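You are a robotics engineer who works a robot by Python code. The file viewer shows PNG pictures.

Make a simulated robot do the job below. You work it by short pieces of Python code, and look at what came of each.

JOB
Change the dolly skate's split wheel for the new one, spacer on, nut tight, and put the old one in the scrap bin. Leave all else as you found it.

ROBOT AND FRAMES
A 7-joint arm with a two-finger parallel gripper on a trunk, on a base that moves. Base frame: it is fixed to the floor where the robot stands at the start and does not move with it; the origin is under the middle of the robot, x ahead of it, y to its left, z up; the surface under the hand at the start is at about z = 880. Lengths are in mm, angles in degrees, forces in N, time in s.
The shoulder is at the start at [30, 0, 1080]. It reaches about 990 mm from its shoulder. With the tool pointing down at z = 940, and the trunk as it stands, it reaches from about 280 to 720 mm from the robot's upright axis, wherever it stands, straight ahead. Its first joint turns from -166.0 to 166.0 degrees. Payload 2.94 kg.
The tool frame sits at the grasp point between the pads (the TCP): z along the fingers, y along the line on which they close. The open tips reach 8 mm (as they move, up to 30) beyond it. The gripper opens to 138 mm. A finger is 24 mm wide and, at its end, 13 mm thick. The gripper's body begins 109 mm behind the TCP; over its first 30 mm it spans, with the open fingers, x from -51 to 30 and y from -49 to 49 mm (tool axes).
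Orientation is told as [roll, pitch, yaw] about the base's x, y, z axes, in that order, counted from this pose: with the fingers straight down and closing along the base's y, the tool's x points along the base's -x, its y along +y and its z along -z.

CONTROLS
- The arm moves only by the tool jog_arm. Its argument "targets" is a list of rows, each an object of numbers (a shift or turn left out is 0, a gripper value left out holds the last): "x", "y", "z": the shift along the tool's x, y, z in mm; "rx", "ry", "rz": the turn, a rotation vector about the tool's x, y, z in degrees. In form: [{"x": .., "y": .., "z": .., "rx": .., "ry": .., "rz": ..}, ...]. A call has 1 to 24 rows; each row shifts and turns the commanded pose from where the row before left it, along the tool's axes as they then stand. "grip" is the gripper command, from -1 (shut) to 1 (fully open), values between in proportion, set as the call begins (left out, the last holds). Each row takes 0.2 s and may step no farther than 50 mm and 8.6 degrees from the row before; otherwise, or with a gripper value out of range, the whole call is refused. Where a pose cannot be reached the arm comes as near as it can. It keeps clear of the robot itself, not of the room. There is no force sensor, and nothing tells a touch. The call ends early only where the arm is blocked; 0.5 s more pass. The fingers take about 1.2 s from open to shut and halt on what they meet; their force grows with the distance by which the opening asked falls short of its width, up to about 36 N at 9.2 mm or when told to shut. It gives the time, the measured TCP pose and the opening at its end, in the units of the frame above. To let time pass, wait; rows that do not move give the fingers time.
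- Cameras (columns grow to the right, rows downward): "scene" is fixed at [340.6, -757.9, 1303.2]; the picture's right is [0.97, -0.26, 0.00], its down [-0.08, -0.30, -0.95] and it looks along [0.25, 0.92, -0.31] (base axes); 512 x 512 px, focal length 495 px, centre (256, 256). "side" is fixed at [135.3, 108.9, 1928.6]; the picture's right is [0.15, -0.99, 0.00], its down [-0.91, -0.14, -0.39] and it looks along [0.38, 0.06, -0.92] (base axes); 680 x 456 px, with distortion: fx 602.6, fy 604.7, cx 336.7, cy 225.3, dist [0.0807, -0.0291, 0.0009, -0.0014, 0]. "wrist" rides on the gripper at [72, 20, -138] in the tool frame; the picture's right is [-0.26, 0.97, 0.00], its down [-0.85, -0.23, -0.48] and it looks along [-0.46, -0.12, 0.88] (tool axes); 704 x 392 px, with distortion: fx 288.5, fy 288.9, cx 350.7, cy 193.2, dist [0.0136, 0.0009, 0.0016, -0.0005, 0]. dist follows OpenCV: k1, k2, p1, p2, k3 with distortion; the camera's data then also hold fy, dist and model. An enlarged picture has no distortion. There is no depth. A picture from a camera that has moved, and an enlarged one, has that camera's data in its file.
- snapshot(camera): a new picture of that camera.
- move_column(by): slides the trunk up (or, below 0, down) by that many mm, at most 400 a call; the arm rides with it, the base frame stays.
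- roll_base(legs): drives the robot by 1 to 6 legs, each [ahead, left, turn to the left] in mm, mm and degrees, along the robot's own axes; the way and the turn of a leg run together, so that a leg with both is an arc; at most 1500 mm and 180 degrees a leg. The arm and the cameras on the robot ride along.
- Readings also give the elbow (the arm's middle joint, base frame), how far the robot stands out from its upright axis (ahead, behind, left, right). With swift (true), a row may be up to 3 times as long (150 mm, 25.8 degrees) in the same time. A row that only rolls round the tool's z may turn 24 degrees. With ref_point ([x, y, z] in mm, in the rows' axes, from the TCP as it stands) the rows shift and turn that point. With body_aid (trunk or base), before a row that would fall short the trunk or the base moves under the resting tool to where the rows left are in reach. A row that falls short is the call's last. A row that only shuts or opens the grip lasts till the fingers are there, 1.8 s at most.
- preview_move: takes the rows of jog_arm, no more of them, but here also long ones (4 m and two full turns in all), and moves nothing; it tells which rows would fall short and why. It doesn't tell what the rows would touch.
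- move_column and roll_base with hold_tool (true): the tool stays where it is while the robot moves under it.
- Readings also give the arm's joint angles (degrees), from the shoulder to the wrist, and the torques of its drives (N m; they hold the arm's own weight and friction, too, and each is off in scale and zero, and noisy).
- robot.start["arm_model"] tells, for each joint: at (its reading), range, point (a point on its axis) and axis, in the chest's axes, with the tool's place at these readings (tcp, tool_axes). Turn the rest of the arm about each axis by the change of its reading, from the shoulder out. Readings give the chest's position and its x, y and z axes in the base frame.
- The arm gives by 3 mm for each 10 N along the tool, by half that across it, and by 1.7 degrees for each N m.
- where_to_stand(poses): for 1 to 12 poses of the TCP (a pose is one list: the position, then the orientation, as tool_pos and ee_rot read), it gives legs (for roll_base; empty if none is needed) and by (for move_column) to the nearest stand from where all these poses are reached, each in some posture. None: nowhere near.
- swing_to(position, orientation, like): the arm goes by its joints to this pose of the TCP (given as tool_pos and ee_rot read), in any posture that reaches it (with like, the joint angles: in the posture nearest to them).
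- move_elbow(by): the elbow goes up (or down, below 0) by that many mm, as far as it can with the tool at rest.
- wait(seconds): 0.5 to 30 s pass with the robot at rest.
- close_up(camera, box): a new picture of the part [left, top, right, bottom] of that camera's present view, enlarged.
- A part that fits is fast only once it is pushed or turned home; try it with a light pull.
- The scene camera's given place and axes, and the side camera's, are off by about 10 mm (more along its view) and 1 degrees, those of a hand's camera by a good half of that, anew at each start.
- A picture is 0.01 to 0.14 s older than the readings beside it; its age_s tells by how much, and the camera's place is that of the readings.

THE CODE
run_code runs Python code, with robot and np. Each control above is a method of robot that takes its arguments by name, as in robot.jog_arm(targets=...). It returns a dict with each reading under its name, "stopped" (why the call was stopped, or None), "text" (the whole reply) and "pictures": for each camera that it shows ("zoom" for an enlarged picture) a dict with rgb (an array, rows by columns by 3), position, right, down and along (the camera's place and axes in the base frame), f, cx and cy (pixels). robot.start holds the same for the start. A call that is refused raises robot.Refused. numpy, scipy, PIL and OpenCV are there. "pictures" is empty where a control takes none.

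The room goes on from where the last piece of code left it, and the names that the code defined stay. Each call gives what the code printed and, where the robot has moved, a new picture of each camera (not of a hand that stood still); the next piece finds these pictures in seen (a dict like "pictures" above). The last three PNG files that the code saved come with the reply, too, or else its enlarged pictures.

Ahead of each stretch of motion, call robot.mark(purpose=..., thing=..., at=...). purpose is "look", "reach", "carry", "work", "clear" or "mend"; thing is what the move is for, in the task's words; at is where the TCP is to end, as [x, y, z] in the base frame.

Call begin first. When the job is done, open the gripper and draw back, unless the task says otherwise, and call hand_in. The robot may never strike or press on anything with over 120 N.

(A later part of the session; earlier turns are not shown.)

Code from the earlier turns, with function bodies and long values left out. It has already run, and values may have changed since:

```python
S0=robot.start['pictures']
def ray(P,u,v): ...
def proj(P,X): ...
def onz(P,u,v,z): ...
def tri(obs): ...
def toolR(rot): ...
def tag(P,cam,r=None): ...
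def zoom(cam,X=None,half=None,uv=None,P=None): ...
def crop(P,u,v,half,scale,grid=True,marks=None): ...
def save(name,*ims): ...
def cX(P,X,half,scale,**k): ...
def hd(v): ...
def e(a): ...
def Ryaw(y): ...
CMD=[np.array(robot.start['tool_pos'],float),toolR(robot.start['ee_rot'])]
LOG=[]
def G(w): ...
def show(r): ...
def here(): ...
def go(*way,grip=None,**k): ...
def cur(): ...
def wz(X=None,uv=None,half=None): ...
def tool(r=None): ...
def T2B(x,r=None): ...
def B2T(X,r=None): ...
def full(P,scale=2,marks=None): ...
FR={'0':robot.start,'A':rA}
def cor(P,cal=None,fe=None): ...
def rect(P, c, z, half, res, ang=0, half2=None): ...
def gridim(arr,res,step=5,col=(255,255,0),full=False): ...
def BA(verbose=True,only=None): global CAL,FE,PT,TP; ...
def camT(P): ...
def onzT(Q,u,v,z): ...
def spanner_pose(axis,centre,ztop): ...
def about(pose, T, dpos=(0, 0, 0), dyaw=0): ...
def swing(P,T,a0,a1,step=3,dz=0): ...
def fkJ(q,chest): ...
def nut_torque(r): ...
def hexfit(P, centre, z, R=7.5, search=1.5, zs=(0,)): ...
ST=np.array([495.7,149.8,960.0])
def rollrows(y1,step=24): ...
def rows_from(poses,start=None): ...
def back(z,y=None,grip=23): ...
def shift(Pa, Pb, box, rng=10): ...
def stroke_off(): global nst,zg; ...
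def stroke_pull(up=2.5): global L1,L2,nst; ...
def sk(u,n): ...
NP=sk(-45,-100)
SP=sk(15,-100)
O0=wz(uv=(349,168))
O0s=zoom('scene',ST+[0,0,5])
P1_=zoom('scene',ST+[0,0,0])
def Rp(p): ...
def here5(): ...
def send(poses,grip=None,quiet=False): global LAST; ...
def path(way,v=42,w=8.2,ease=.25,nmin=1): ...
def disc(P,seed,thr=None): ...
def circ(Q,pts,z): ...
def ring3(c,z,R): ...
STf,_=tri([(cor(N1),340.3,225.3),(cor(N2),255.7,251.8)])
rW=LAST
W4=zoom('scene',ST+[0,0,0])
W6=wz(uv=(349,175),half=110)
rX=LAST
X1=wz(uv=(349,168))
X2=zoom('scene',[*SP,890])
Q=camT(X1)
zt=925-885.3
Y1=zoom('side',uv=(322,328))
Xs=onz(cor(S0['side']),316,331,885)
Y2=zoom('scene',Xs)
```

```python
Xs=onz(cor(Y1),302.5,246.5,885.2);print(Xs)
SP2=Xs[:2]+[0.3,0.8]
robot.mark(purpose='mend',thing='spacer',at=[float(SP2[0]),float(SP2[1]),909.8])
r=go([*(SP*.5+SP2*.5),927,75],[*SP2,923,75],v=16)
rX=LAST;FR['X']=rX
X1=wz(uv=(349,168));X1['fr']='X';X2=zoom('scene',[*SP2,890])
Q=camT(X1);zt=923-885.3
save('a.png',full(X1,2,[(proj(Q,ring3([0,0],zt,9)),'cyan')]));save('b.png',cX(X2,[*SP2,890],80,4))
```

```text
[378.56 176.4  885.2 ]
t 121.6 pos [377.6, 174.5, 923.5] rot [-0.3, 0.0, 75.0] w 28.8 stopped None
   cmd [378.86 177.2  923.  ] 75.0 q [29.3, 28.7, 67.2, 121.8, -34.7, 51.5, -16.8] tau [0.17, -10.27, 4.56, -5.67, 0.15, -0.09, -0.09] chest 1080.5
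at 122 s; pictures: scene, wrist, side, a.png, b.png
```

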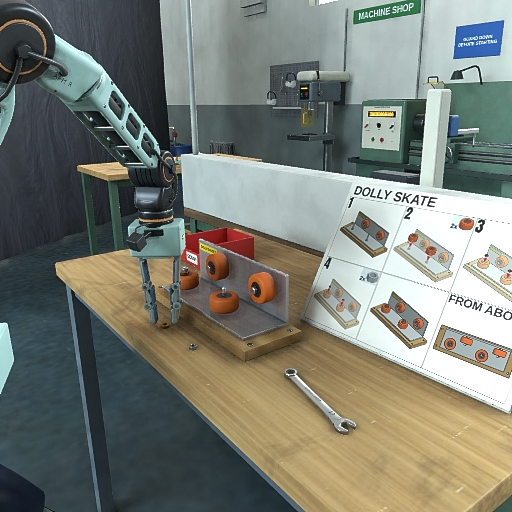

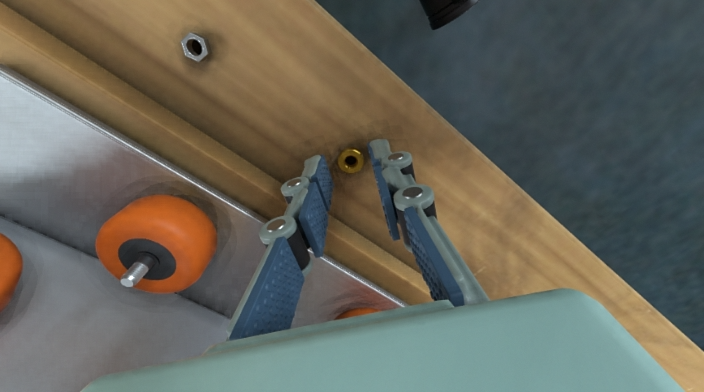

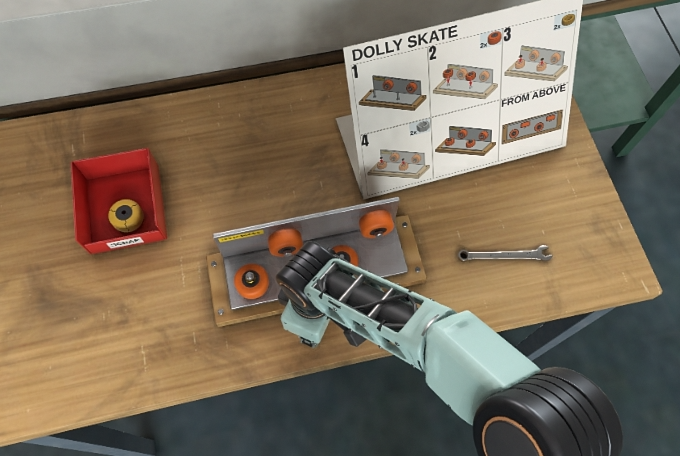

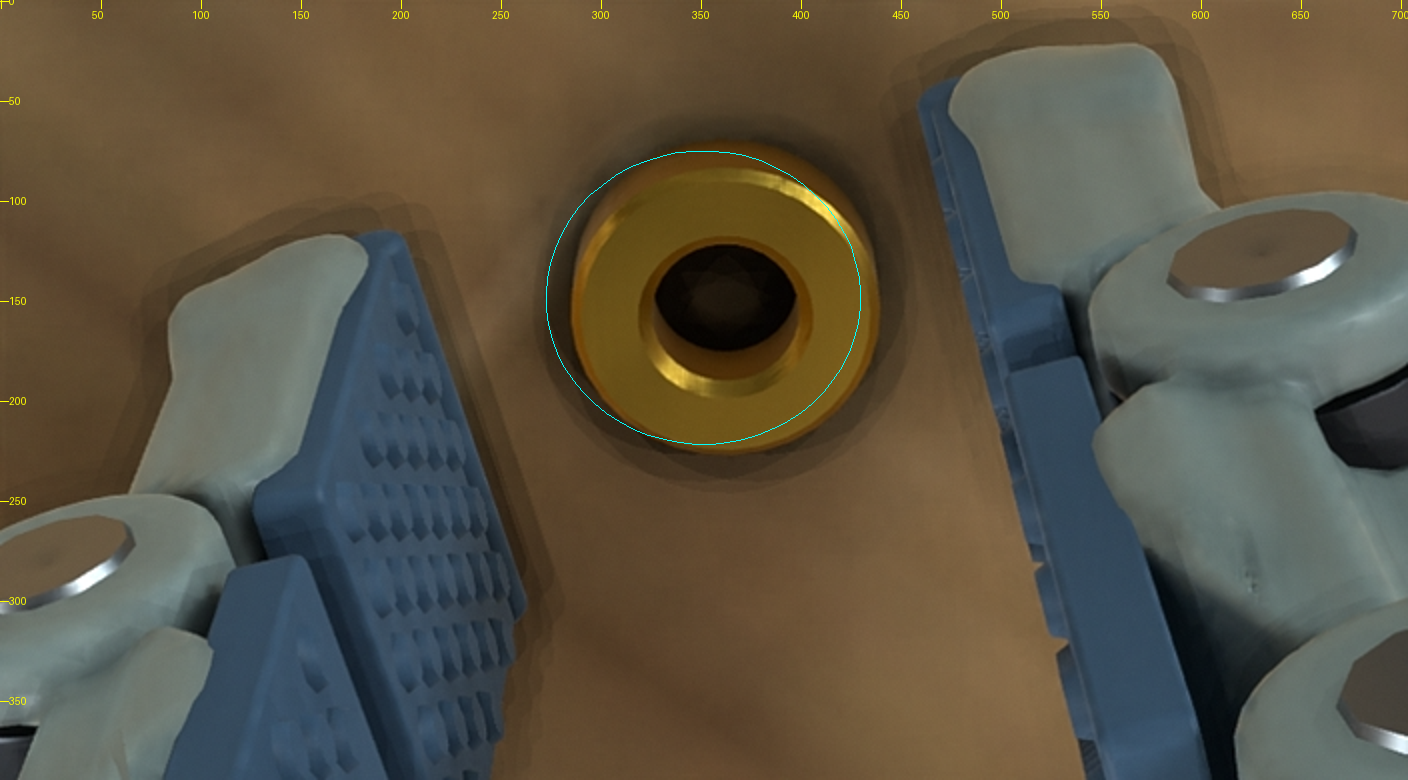

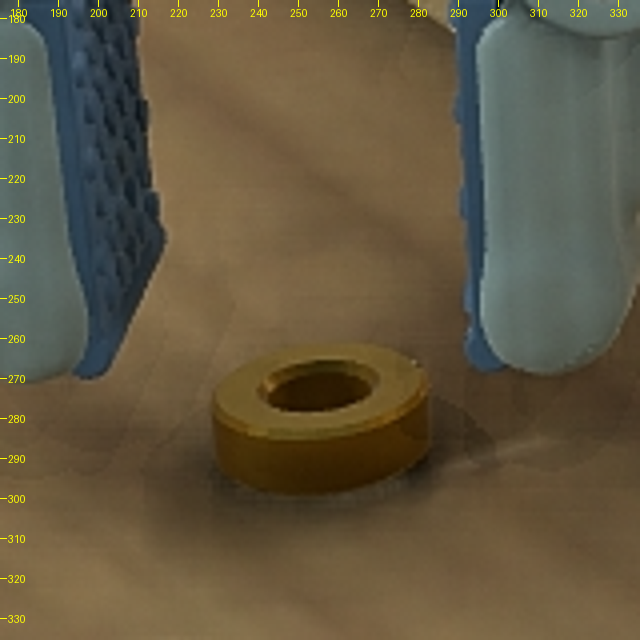

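```python
c=onzT(Q,362.5,157,zt);print(c)
g=CMD[0][:2]+(CMD[1]@(c*[1,.7,0]))[:2]
robot.mark(purpose='reach',thing='spacer',at=[float(g[0]),float(g[1]),909.6])
r=go([*g,916,75],[*g,909.6,75],v=6)
r=send([here5()],grip=0)
X3=wz(uv=(349,168));assert 16<r['grip_width']<19
robot.mark(purpose='carry',thing='spacer',at=[495.7,149.8,975])
r=go([*g,925,75],[*sk(35,-62),995,75],[*sk(1,-3),1004,75],[495.6,149.9,994,75],v=26)
rY=LAST;FR['Y']=rY
Y3=wz(uv=(349,168));Y3['fr']='Y';Y4=zoom('scene',ST+[0,0,5]);Y5=zoom('side',ST+[0,0,5])
save('a.png',full(X3,1),full(Y3,1));save('b.png',cX(Y4,ST+[0,0,3],50,6),cX(Y5,ST+[0,0,3],50,6));save('c.png',crop(Y3,355,170,110,4))
```

```text
[-1.19  1.02 37.7 ]
t 122.6 pos [378.7, 177.6, 909.9] rot [-0.2, -0.1, 75.0] w 28.8 stopped None
   cmd [378.47 178.54 909.6 ] 75.0 q [27.2, 30.0, 65.1, 122.3, -36.4, 49.9, -15.2] tau [0.42, -9.49, 3.93, -5.73, 0.07, 0.16, -0.09] chest 1080.6
t 123.3 pos [378.6, 177.5, 909.6] rot [-0.3, -0.1, 75.0] w 17.6 stopped None
   cmd [378.47 178.54 909.6 ] 75.0 q [27.2, 30.0, 65.0, 122.4, -36.4, 49.8, -15.2] tau [-0.13, -10.31, 4.08, -5.56, -0.08, -0.2, 0.01] chest 1080.5
t 125.5 pos [494.6, 149.3, 993.5] rot [-0.2, 0.0, 75.0] w 17.6 stopped None
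   cmd [495.6 149.9 994. ] 75.0 q [28.2, 36.6, 65.4, 97.1, -35.4, 69.6, -29.2] tau [0.35, -14.34, 5.67, -6.24, 0.0, -0.06, 0.02] chest 1079.8
at 126 s; pictures: scene, wrist, side, a.png, b.png, c.png
```

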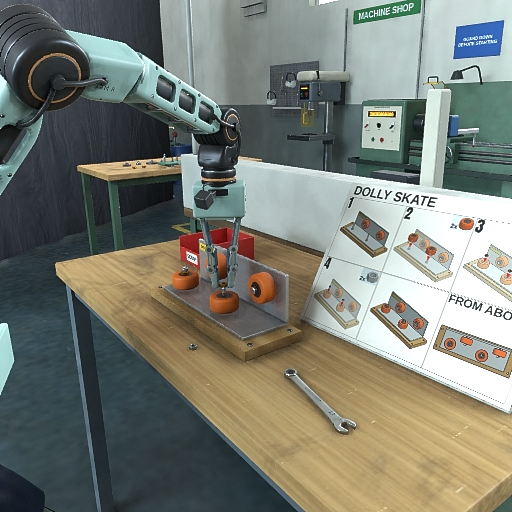

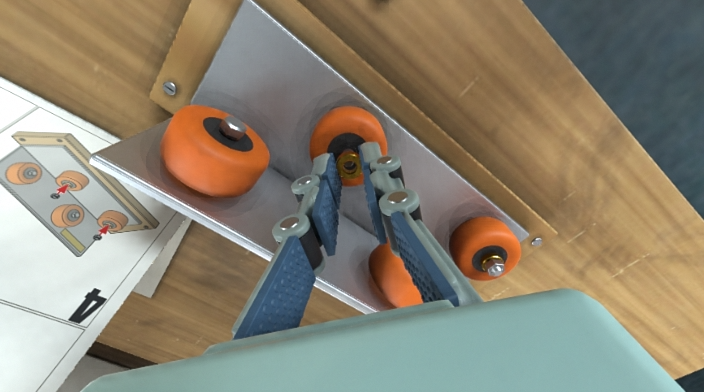

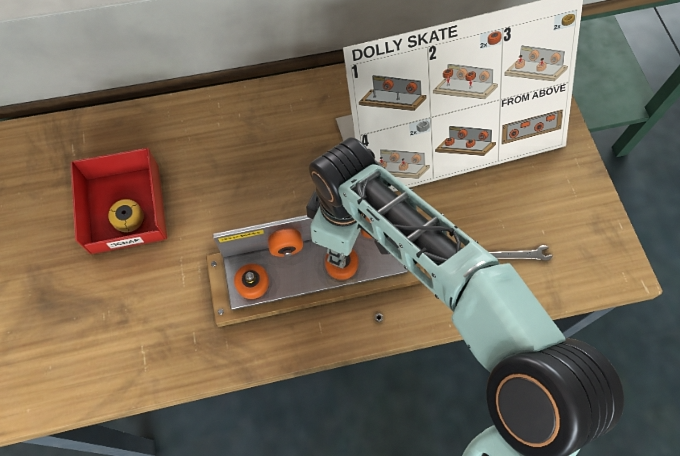

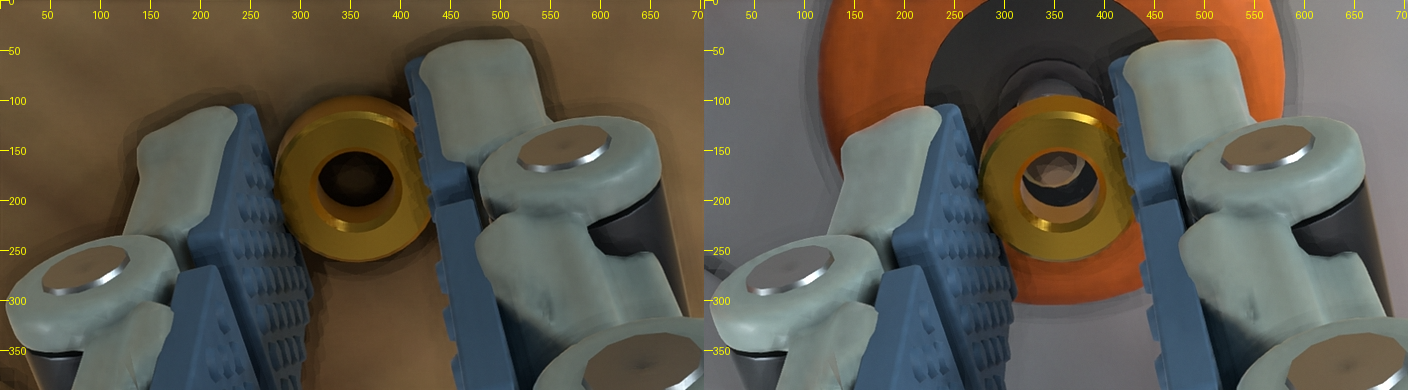

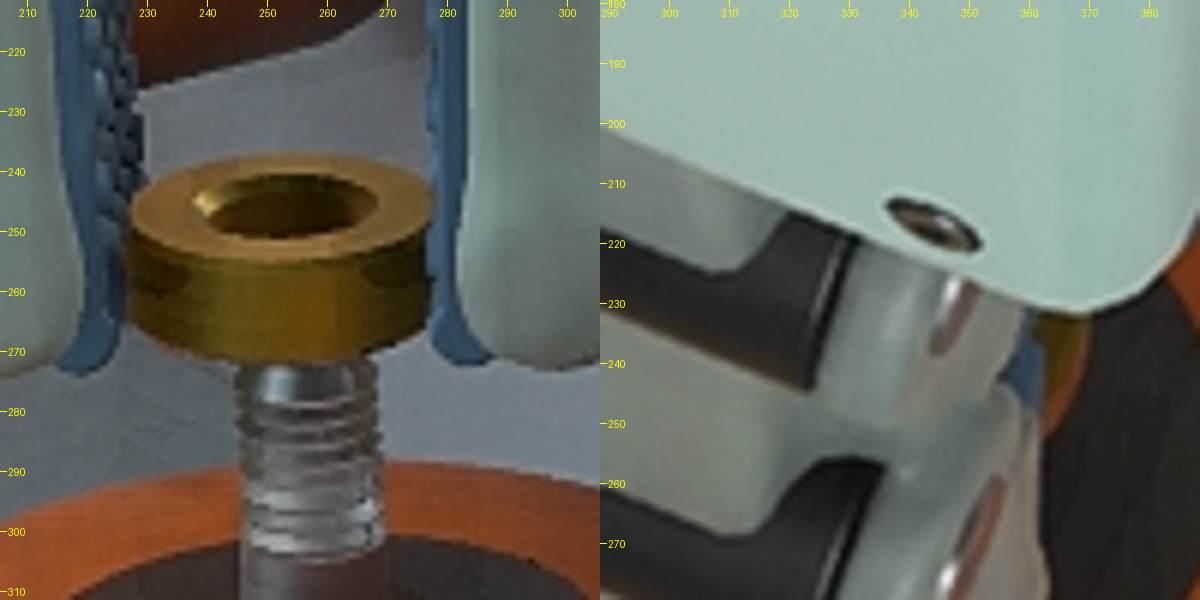

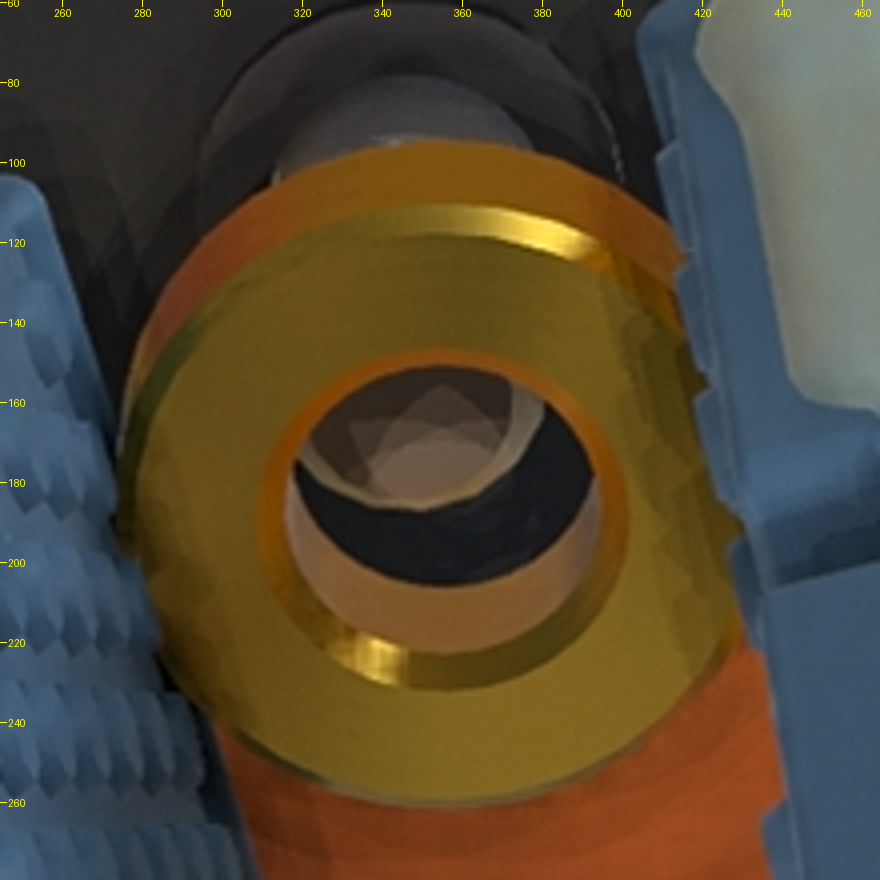

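```python
sp_,r1=tri([(cor(Y3),355,189.5),(cor(Y4),253,245.5)]);st_,r2=tri([(cor(Y3),346.5,159),(cor(Y4),256,269.5)]);print(sp_,st_,r1,r2,st_-sp_)
d=(st_-sp_)[:2]*.7;g=CMD[0][:2]+d
zseat=CMD[0][2]-(sp_[2]-(st_[2]-9.1));print(zseat)
robot.mark(purpose='work',thing='spacer',at=[float(g[0]),float(g[1]),float(zseat)])
r=send([np.r_[g,z,75] for z in (993.5,992,990,987.5,984,980.5,zseat+1.5,zseat-.3)])
Y6=wz(uv=(349,168));Y7=zoom('scene',ST+[0,0,5])
save('a.png',cX(O0s,ST-[0,0,5],60,5),cX(Y7,ST-[0,0,5],60,5));save('b.png',full(O0,1),full(Y6,1))
```

```text
[494.48 148.39 969.24] [495.14 147.77 961.06] [np.float64(0.1080090551550019), np.float64(0.10800905515502213)] [np.float64(0.015275299452258705), np.float64(0.01527529945226395)] [ 0.66 -0.62 -8.18]
976.7230505250411
t 127.4 pos [496.3, 149.2, 976.7] rot [-0.1, 0.0, 75.0] w 17.6 stopped None
   cmd [496.06 149.47 976.42] 75.0 q [27.5, 37.7, 64.0, 98.2, -36.4, 67.6, -28.7] tau [0.77, -13.53, 4.79, -6.82, -0.24, -0.02, -0.09] chest 1079.8
at 127 s; pictures: scene, wrist, side, a.png, b.png
```

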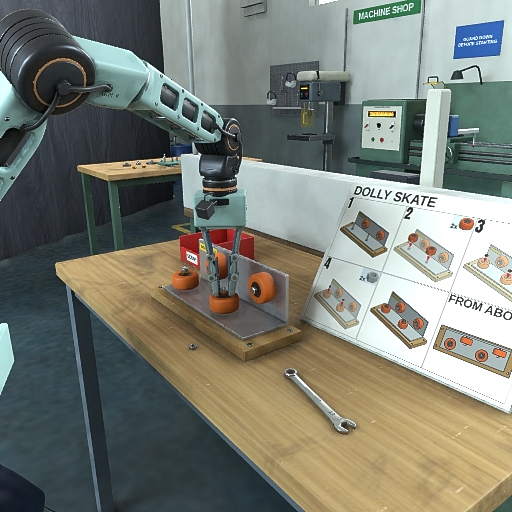

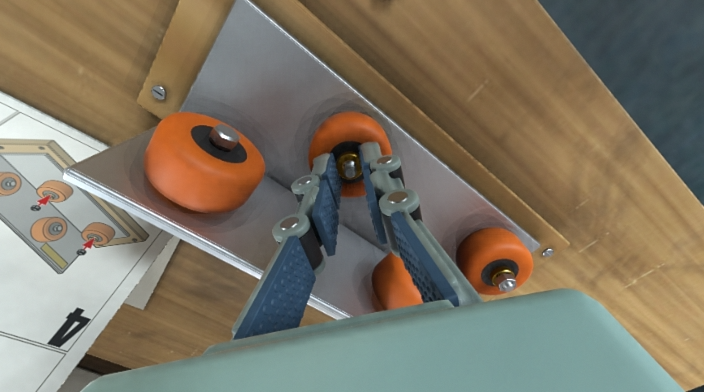

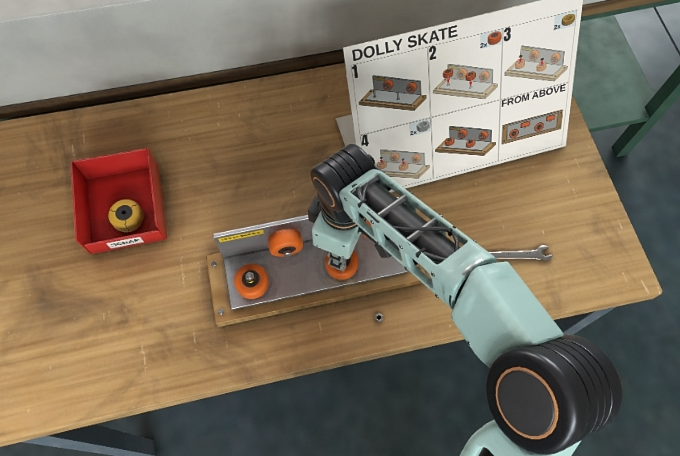

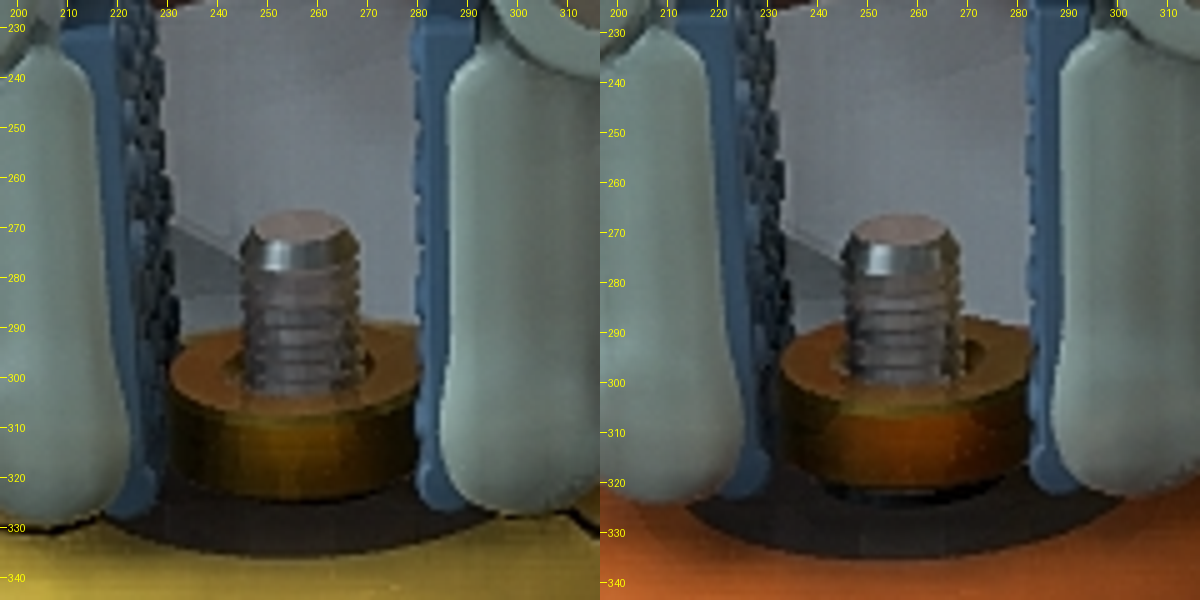

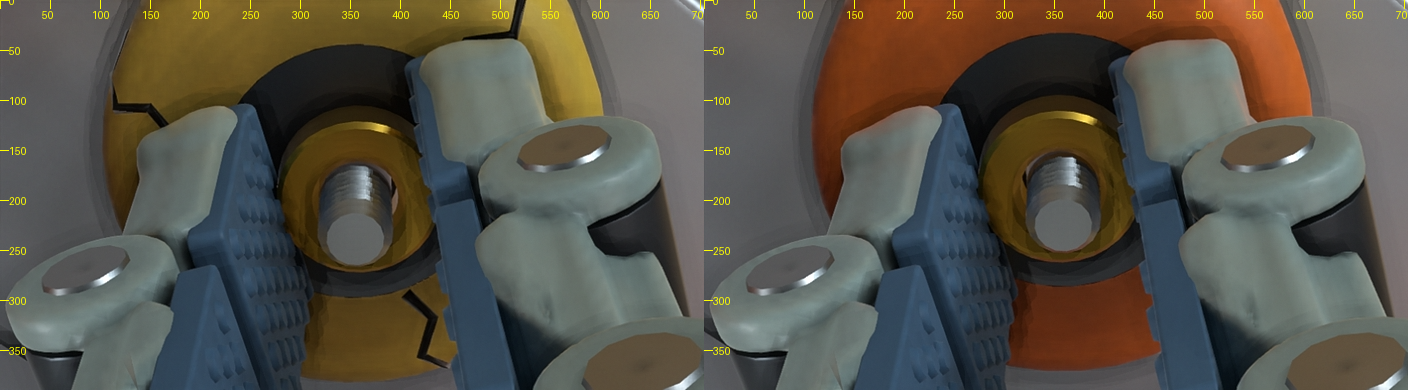

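```python
Z9=zoom('side',np.r_[NP,885]);x,uv=hexfit(Z9,NP+[0.5,-1],885.5,search=2.5);print(x)
ny=120+x[2]%60;ny=ny-60 if ny>150 else ny
r=send([here5()-[0,0,1.2,0,0]],quiet=True)
robot.mark(purpose='clear',thing='spacer',at=[496,149.5,998])
r=send([here5(),here5()]+path([[496,149.5,998,77]],v=12),grip=27,quiet=True)
Y8=zoom('scene',ST+[0,0,5])
g=x[:2]+[0.3,1.0]
robot.mark(purpose='reach',thing='nut',at=[float(g[0]),float(g[1]),909.4])
r=go([*sk(-15,-40),1000,92],[*sk(-42,-95),960,ny-5],[*g,922,ny],v=28,w=7)
rZ=LAST;FR['Z']=rZ
Z10=wz(uv=(349,168));Z10['fr']='Z';Q=camT(Z10);zt=922-885.5
hexT=np.array([7.5*e(60*k)+[0,0,zt] for k in range(7)])
save('a.png',cX(Z9,np.r_[NP,885],50,6,marks=[(uv,'red')]),cX(Y8,ST-[0,0,5],60,5));save('b.png',full(Z10,2,[(proj(Q,hexT),'cyan')]))
```

```text
[419.87  70.58   5.07]
t 131.7 pos [419.8, 69.1, 920.7] rot [-0.3, -0.2, 125.2] w 26.1 stopped None
   cmd [420.17  71.58 922.  ] 125.07 q [50.9, 41.0, 78.3, 120.6, -47.6, 59.7, -72.8] tau [0.4, -10.94, 6.5, -5.59, 0.07, -0.11, -0.05] chest 1079.7
at 132 s; pictures: scene, wrist, side, a.png, b.png
```

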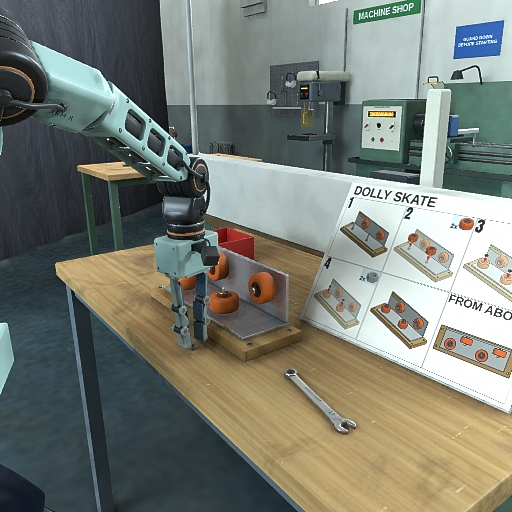

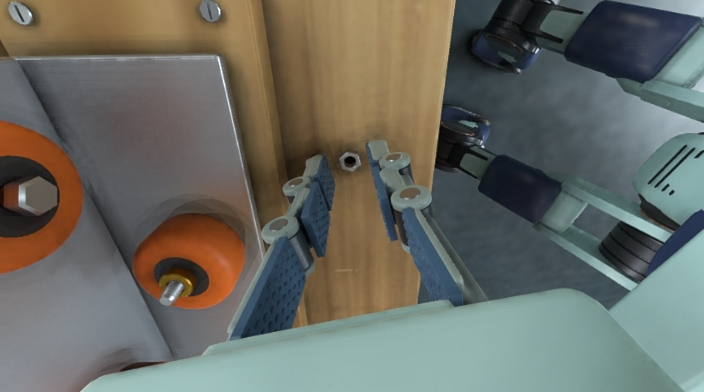

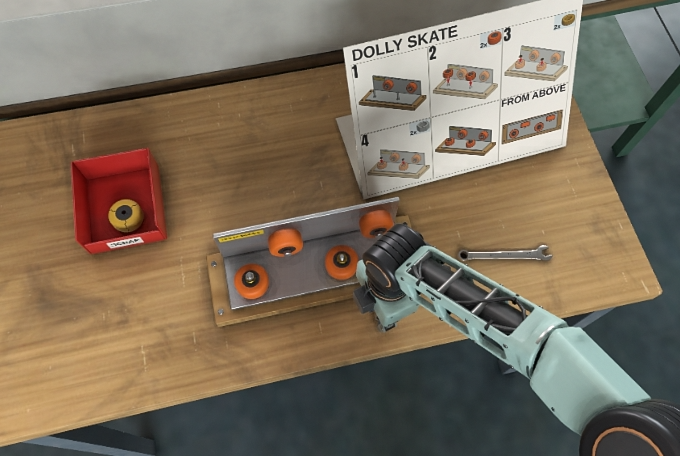

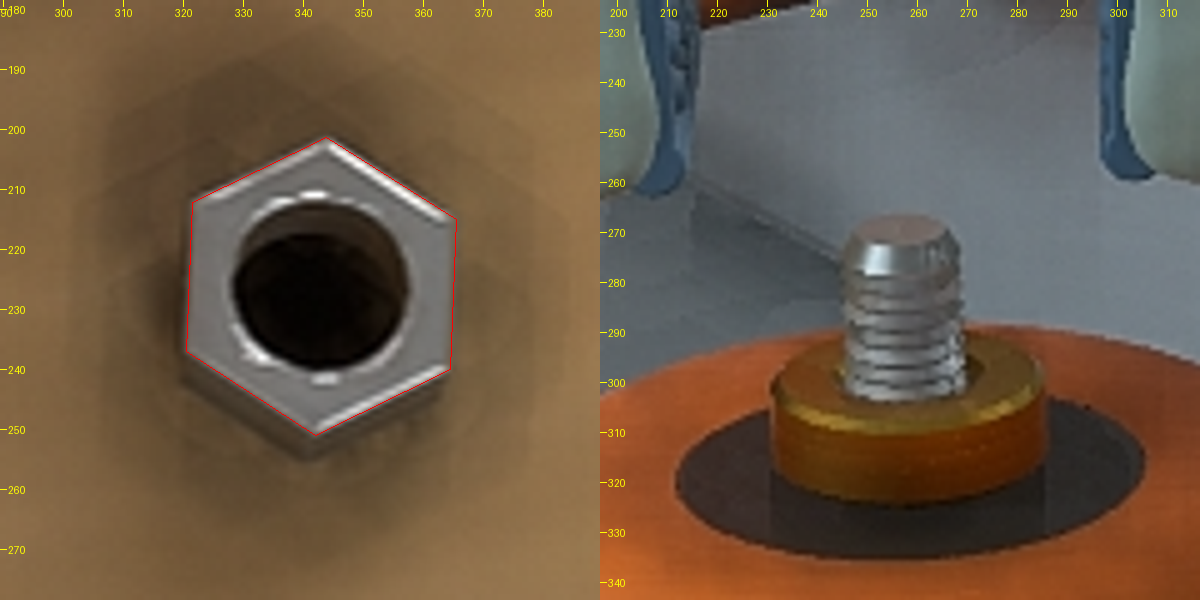

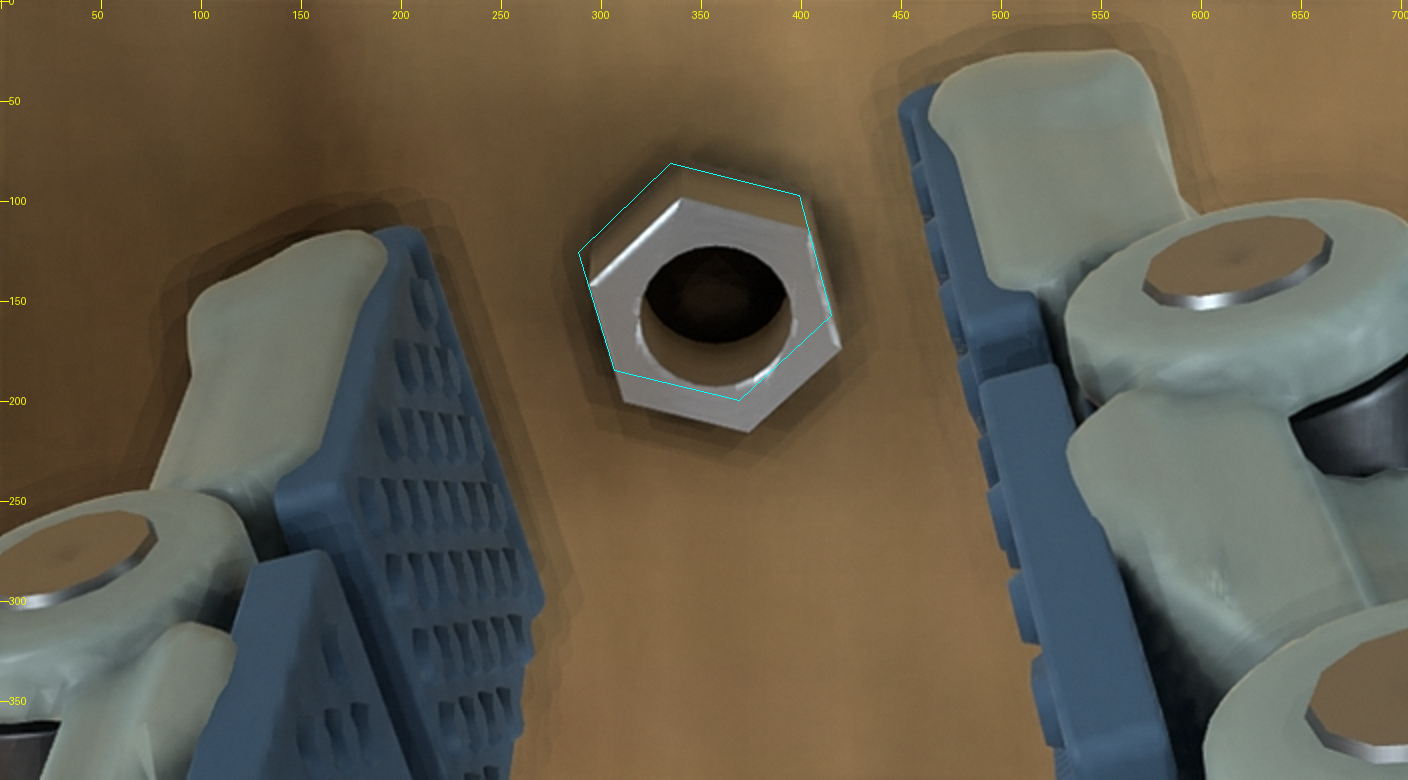

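```python
c=onzT(Q,358,157.5,35.7);print(c)
g=CMD[0][:2]+(CMD[1]@(c*[.85,.85,0]))[:2]
r=go([*g,915,ny],[*g,909.3,ny],v=6,grip=22)
FR['Z2']=LAST;Z11=wz(uv=(349,168));Z11['fr']='Z2';Q=camT(Z11);Z12=zoom('scene',[*NP,885])
hexT=np.array([7.5*e(60*k)+[0,0,23.0] for k in range(7)])
save('b.png',full(Z11,2,[(proj(Q,hexT),'cyan')]));save('a.png',cX(Z12,[*NP,885],60,5))
```

```text
[-1.74  0.2  35.7 ]
t 132.7 pos [419.6, 71.0, 909.5] rot [-0.3, -0.2, 125.2] w 21.7 stopped None
   cmd [419.19  72.7  909.3 ] 125.07 q [49.7, 41.5, 76.5, 121.4, -49.0, 58.2, -71.7] tau [-0.42, -10.13, 5.23, -4.84, 0.05, -0.07, 0.0] chest 1079.8
at 133 s; pictures: scene, wrist, side, b.png, a.png
```

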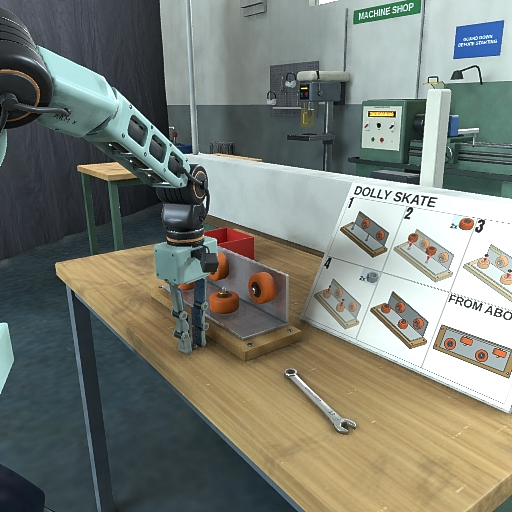

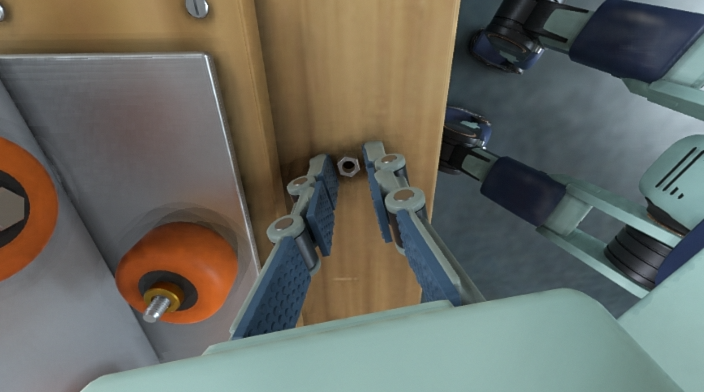

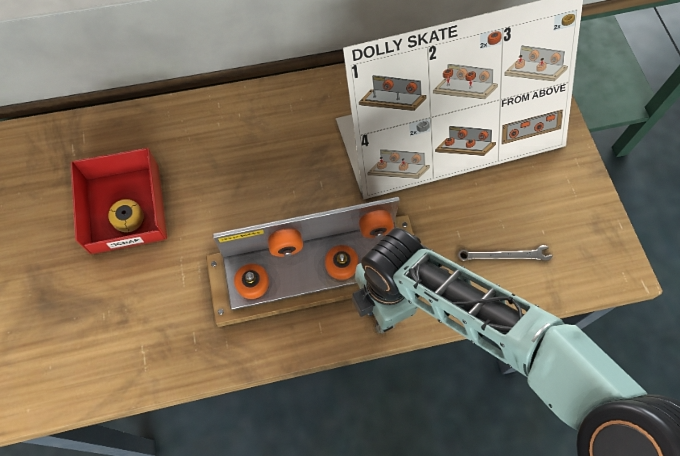

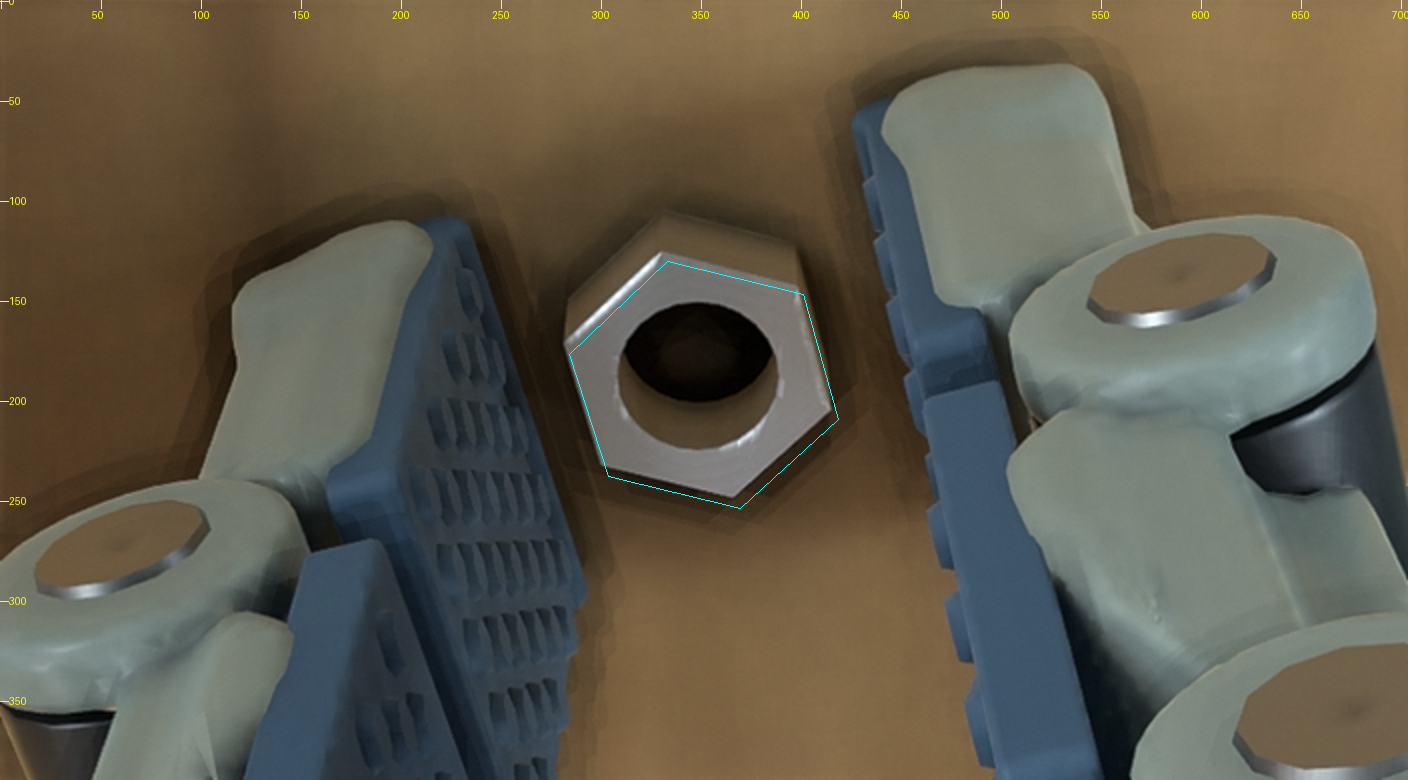

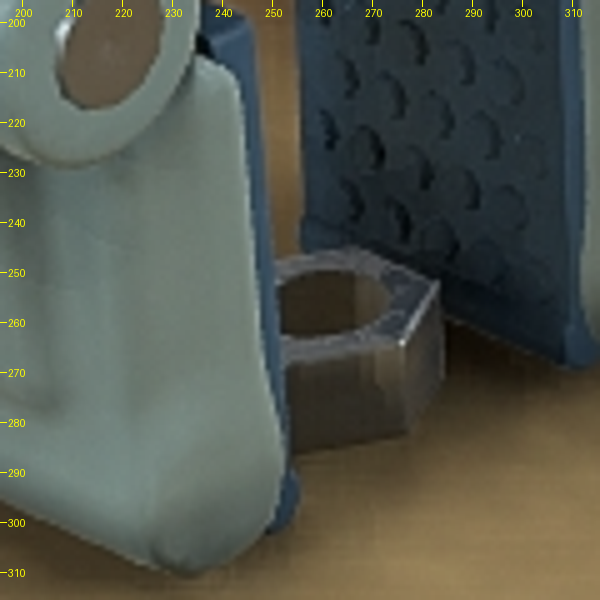

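```python
r=send([here5()],grip=0);assert 12<r['grip_width']<14.5
a0=wz(uv=(349,168))
robot.mark(purpose='carry',thing='nut',at=[495.9,149.7,987])
r=go([*g,925,ny+2],[*sk(-25,-60),995,155],[*sk(-1,-3),1003,182],[495.9,150.0,993,184.6],v=26,w=7)
ra=LAST;FR['a']=ra
a1=wz(uv=(349,168));a1['fr']='a';a2=zoom('scene',ST+[0,0,5]);a3=zoom('side',ST+[0,0,5])
save('a.png',full(a0,1),full(a1,1));save('b.png',cX(a2,ST+[0,0,3],60,5),cX(a3,ST+[0,0,3],50,6));save('c.png',crop(a1,355,150,130,4))
```

```text
t 133.5 pos [418.8, 70.3, 909.3] rot [-0.2, -0.2, 125.2] w 13.2 stopped None
   cmd [419.19  72.7  909.3 ] 125.07 q [49.6, 41.5, 76.5, 121.4, -49.0, 58.2, -71.6] tau [-0.02, -9.93, 6.04, -4.75, -0.03, -0.16, -0.09] chest 1079.7
t 136.4 pos [495.1, 147.4, 991.8] rot [-0.1, 0.0, -175.4] w 13.2 stopped None
   cmd [495.9 150.  993. ] 184.6 q [34.3, 53.6, 85.5, 96.8, -54.0, 82.2, -126.1] tau [0.04, -15.02, 8.27, -4.72, 0.01, -0.07, 0.03] chest 1079.4
at 136 s; pictures: scene, wrist, side, a.png, b.png, c.png
```

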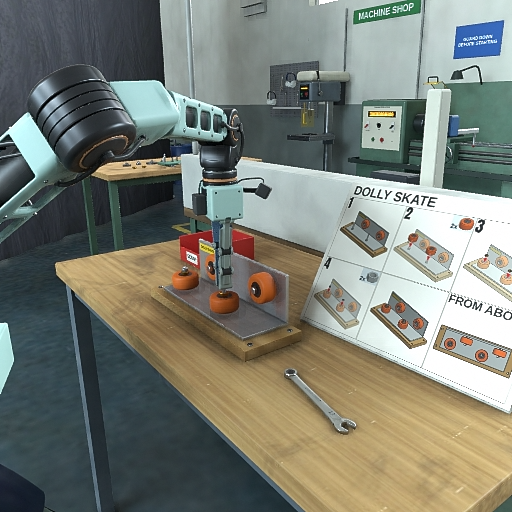

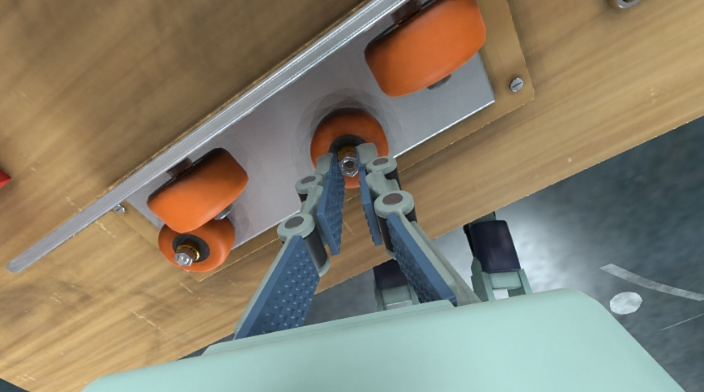

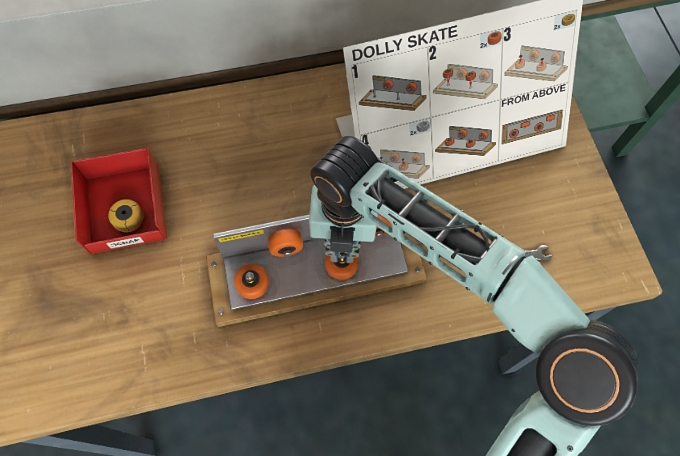

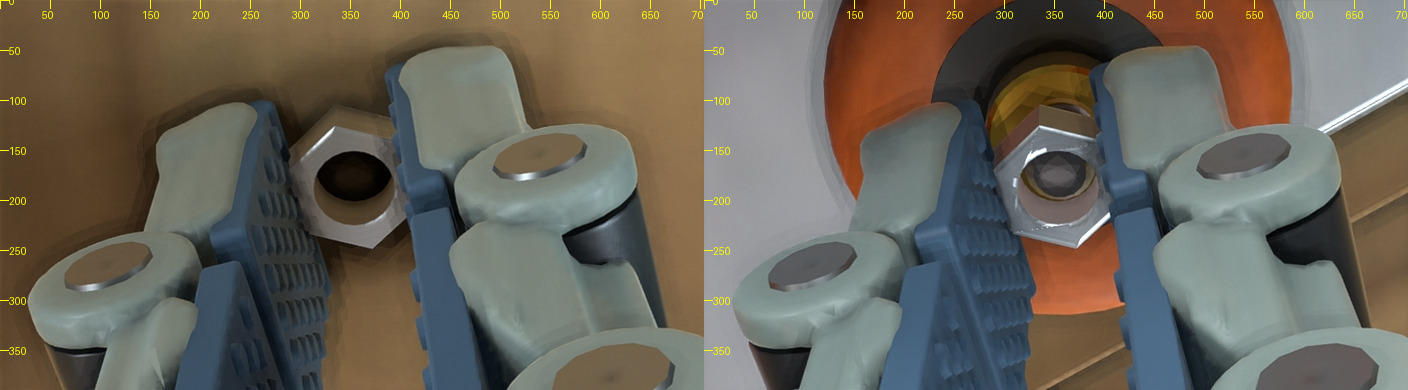

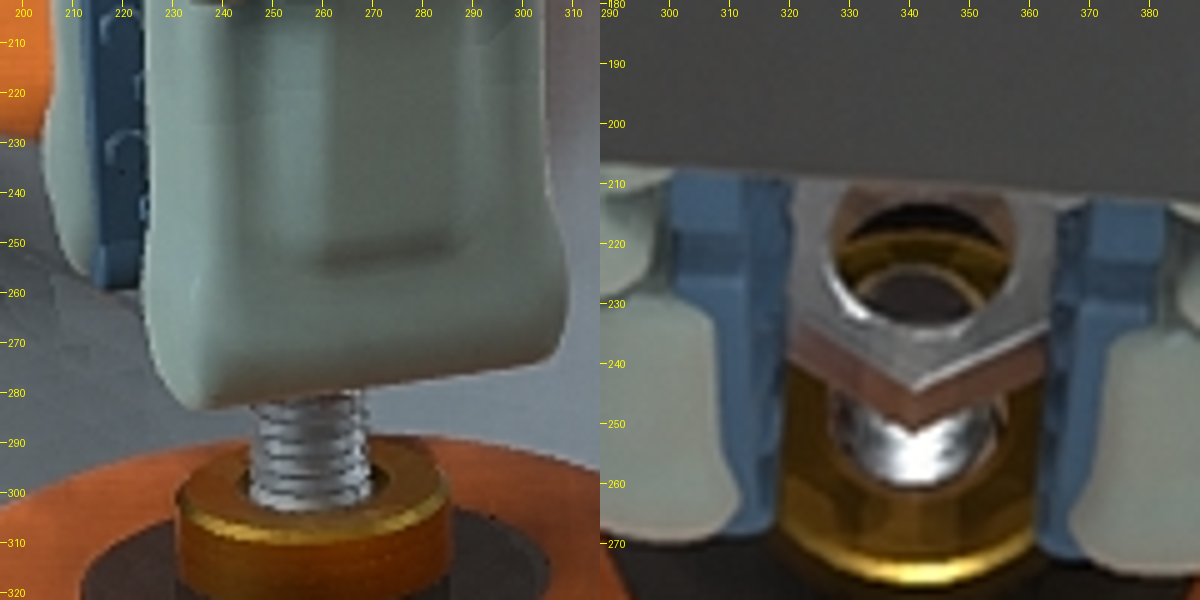

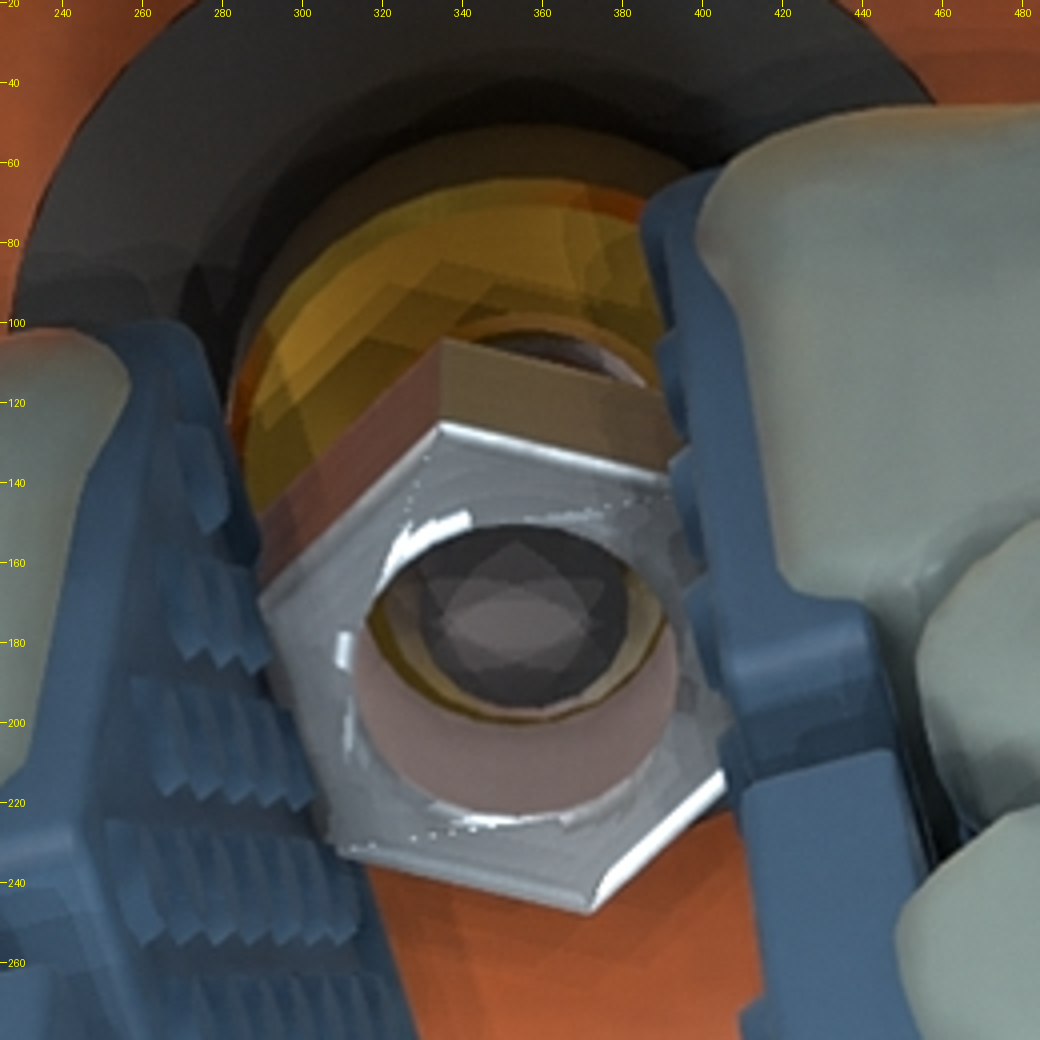

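```python
n_,r1=tri([(cor(a1),353.5,187),(cor(a3),342.6,219.8)]);s_,r2=tri([(cor(a1),355,171.5),(cor(a3),340.6,233.3)])
print(n_,s_,r1,r2,s_-n_,proj(cor(a3),STf),B2T(n_))
```

```text
[496.78 148.73 968.65] [495.43 148.89 961.15] [np.float64(0.4462205945777536), np.float64(0.44622059457778235)] [np.float64(0.527700039383112), np.float64(0.5277000393832267)] [-1.35  0.16 -7.5 ] [340.69 233.44] [ 1.79 -1.15 23.15]
at 136 s; pictures: none, as the robot has not moved
```

```python
g=np.array([495.1,150.1])
robot.mark(purpose='work',thing='nut',at=[495.1,150.1,986])
r=send([np.r_[g,z,184.6] for z in (992.8,992,991)])
rb=LAST;FR['b']=rb
b1=wz(uv=(349,168));b1['fr']='b';b2=zoom('scene',ST+[0,0,5]);b3=zoom('side',ST+[0,0,5])
save('b.png',cX(b2,ST+[0,0,3],60,5),cX(b3,ST+[0,0,3],50,6));save('c.png',crop(b1,355,170,100,5))
```

```text
t 137.2 pos [494.9, 147.8, 991.8] rot [-0.1, 0.0, -175.4] w 13.2 stopped None
   cmd [495.1 150.1 991. ] 184.6 q [34.4, 53.6, 85.4, 97.1, -54.0, 82.0, -125.9] tau [-0.29, -13.9, 7.51, -4.73, -0.04, -0.05, -0.01] chest 1079.4
at 137 s; pictures: scene, wrist, side, b.png, c.png
```

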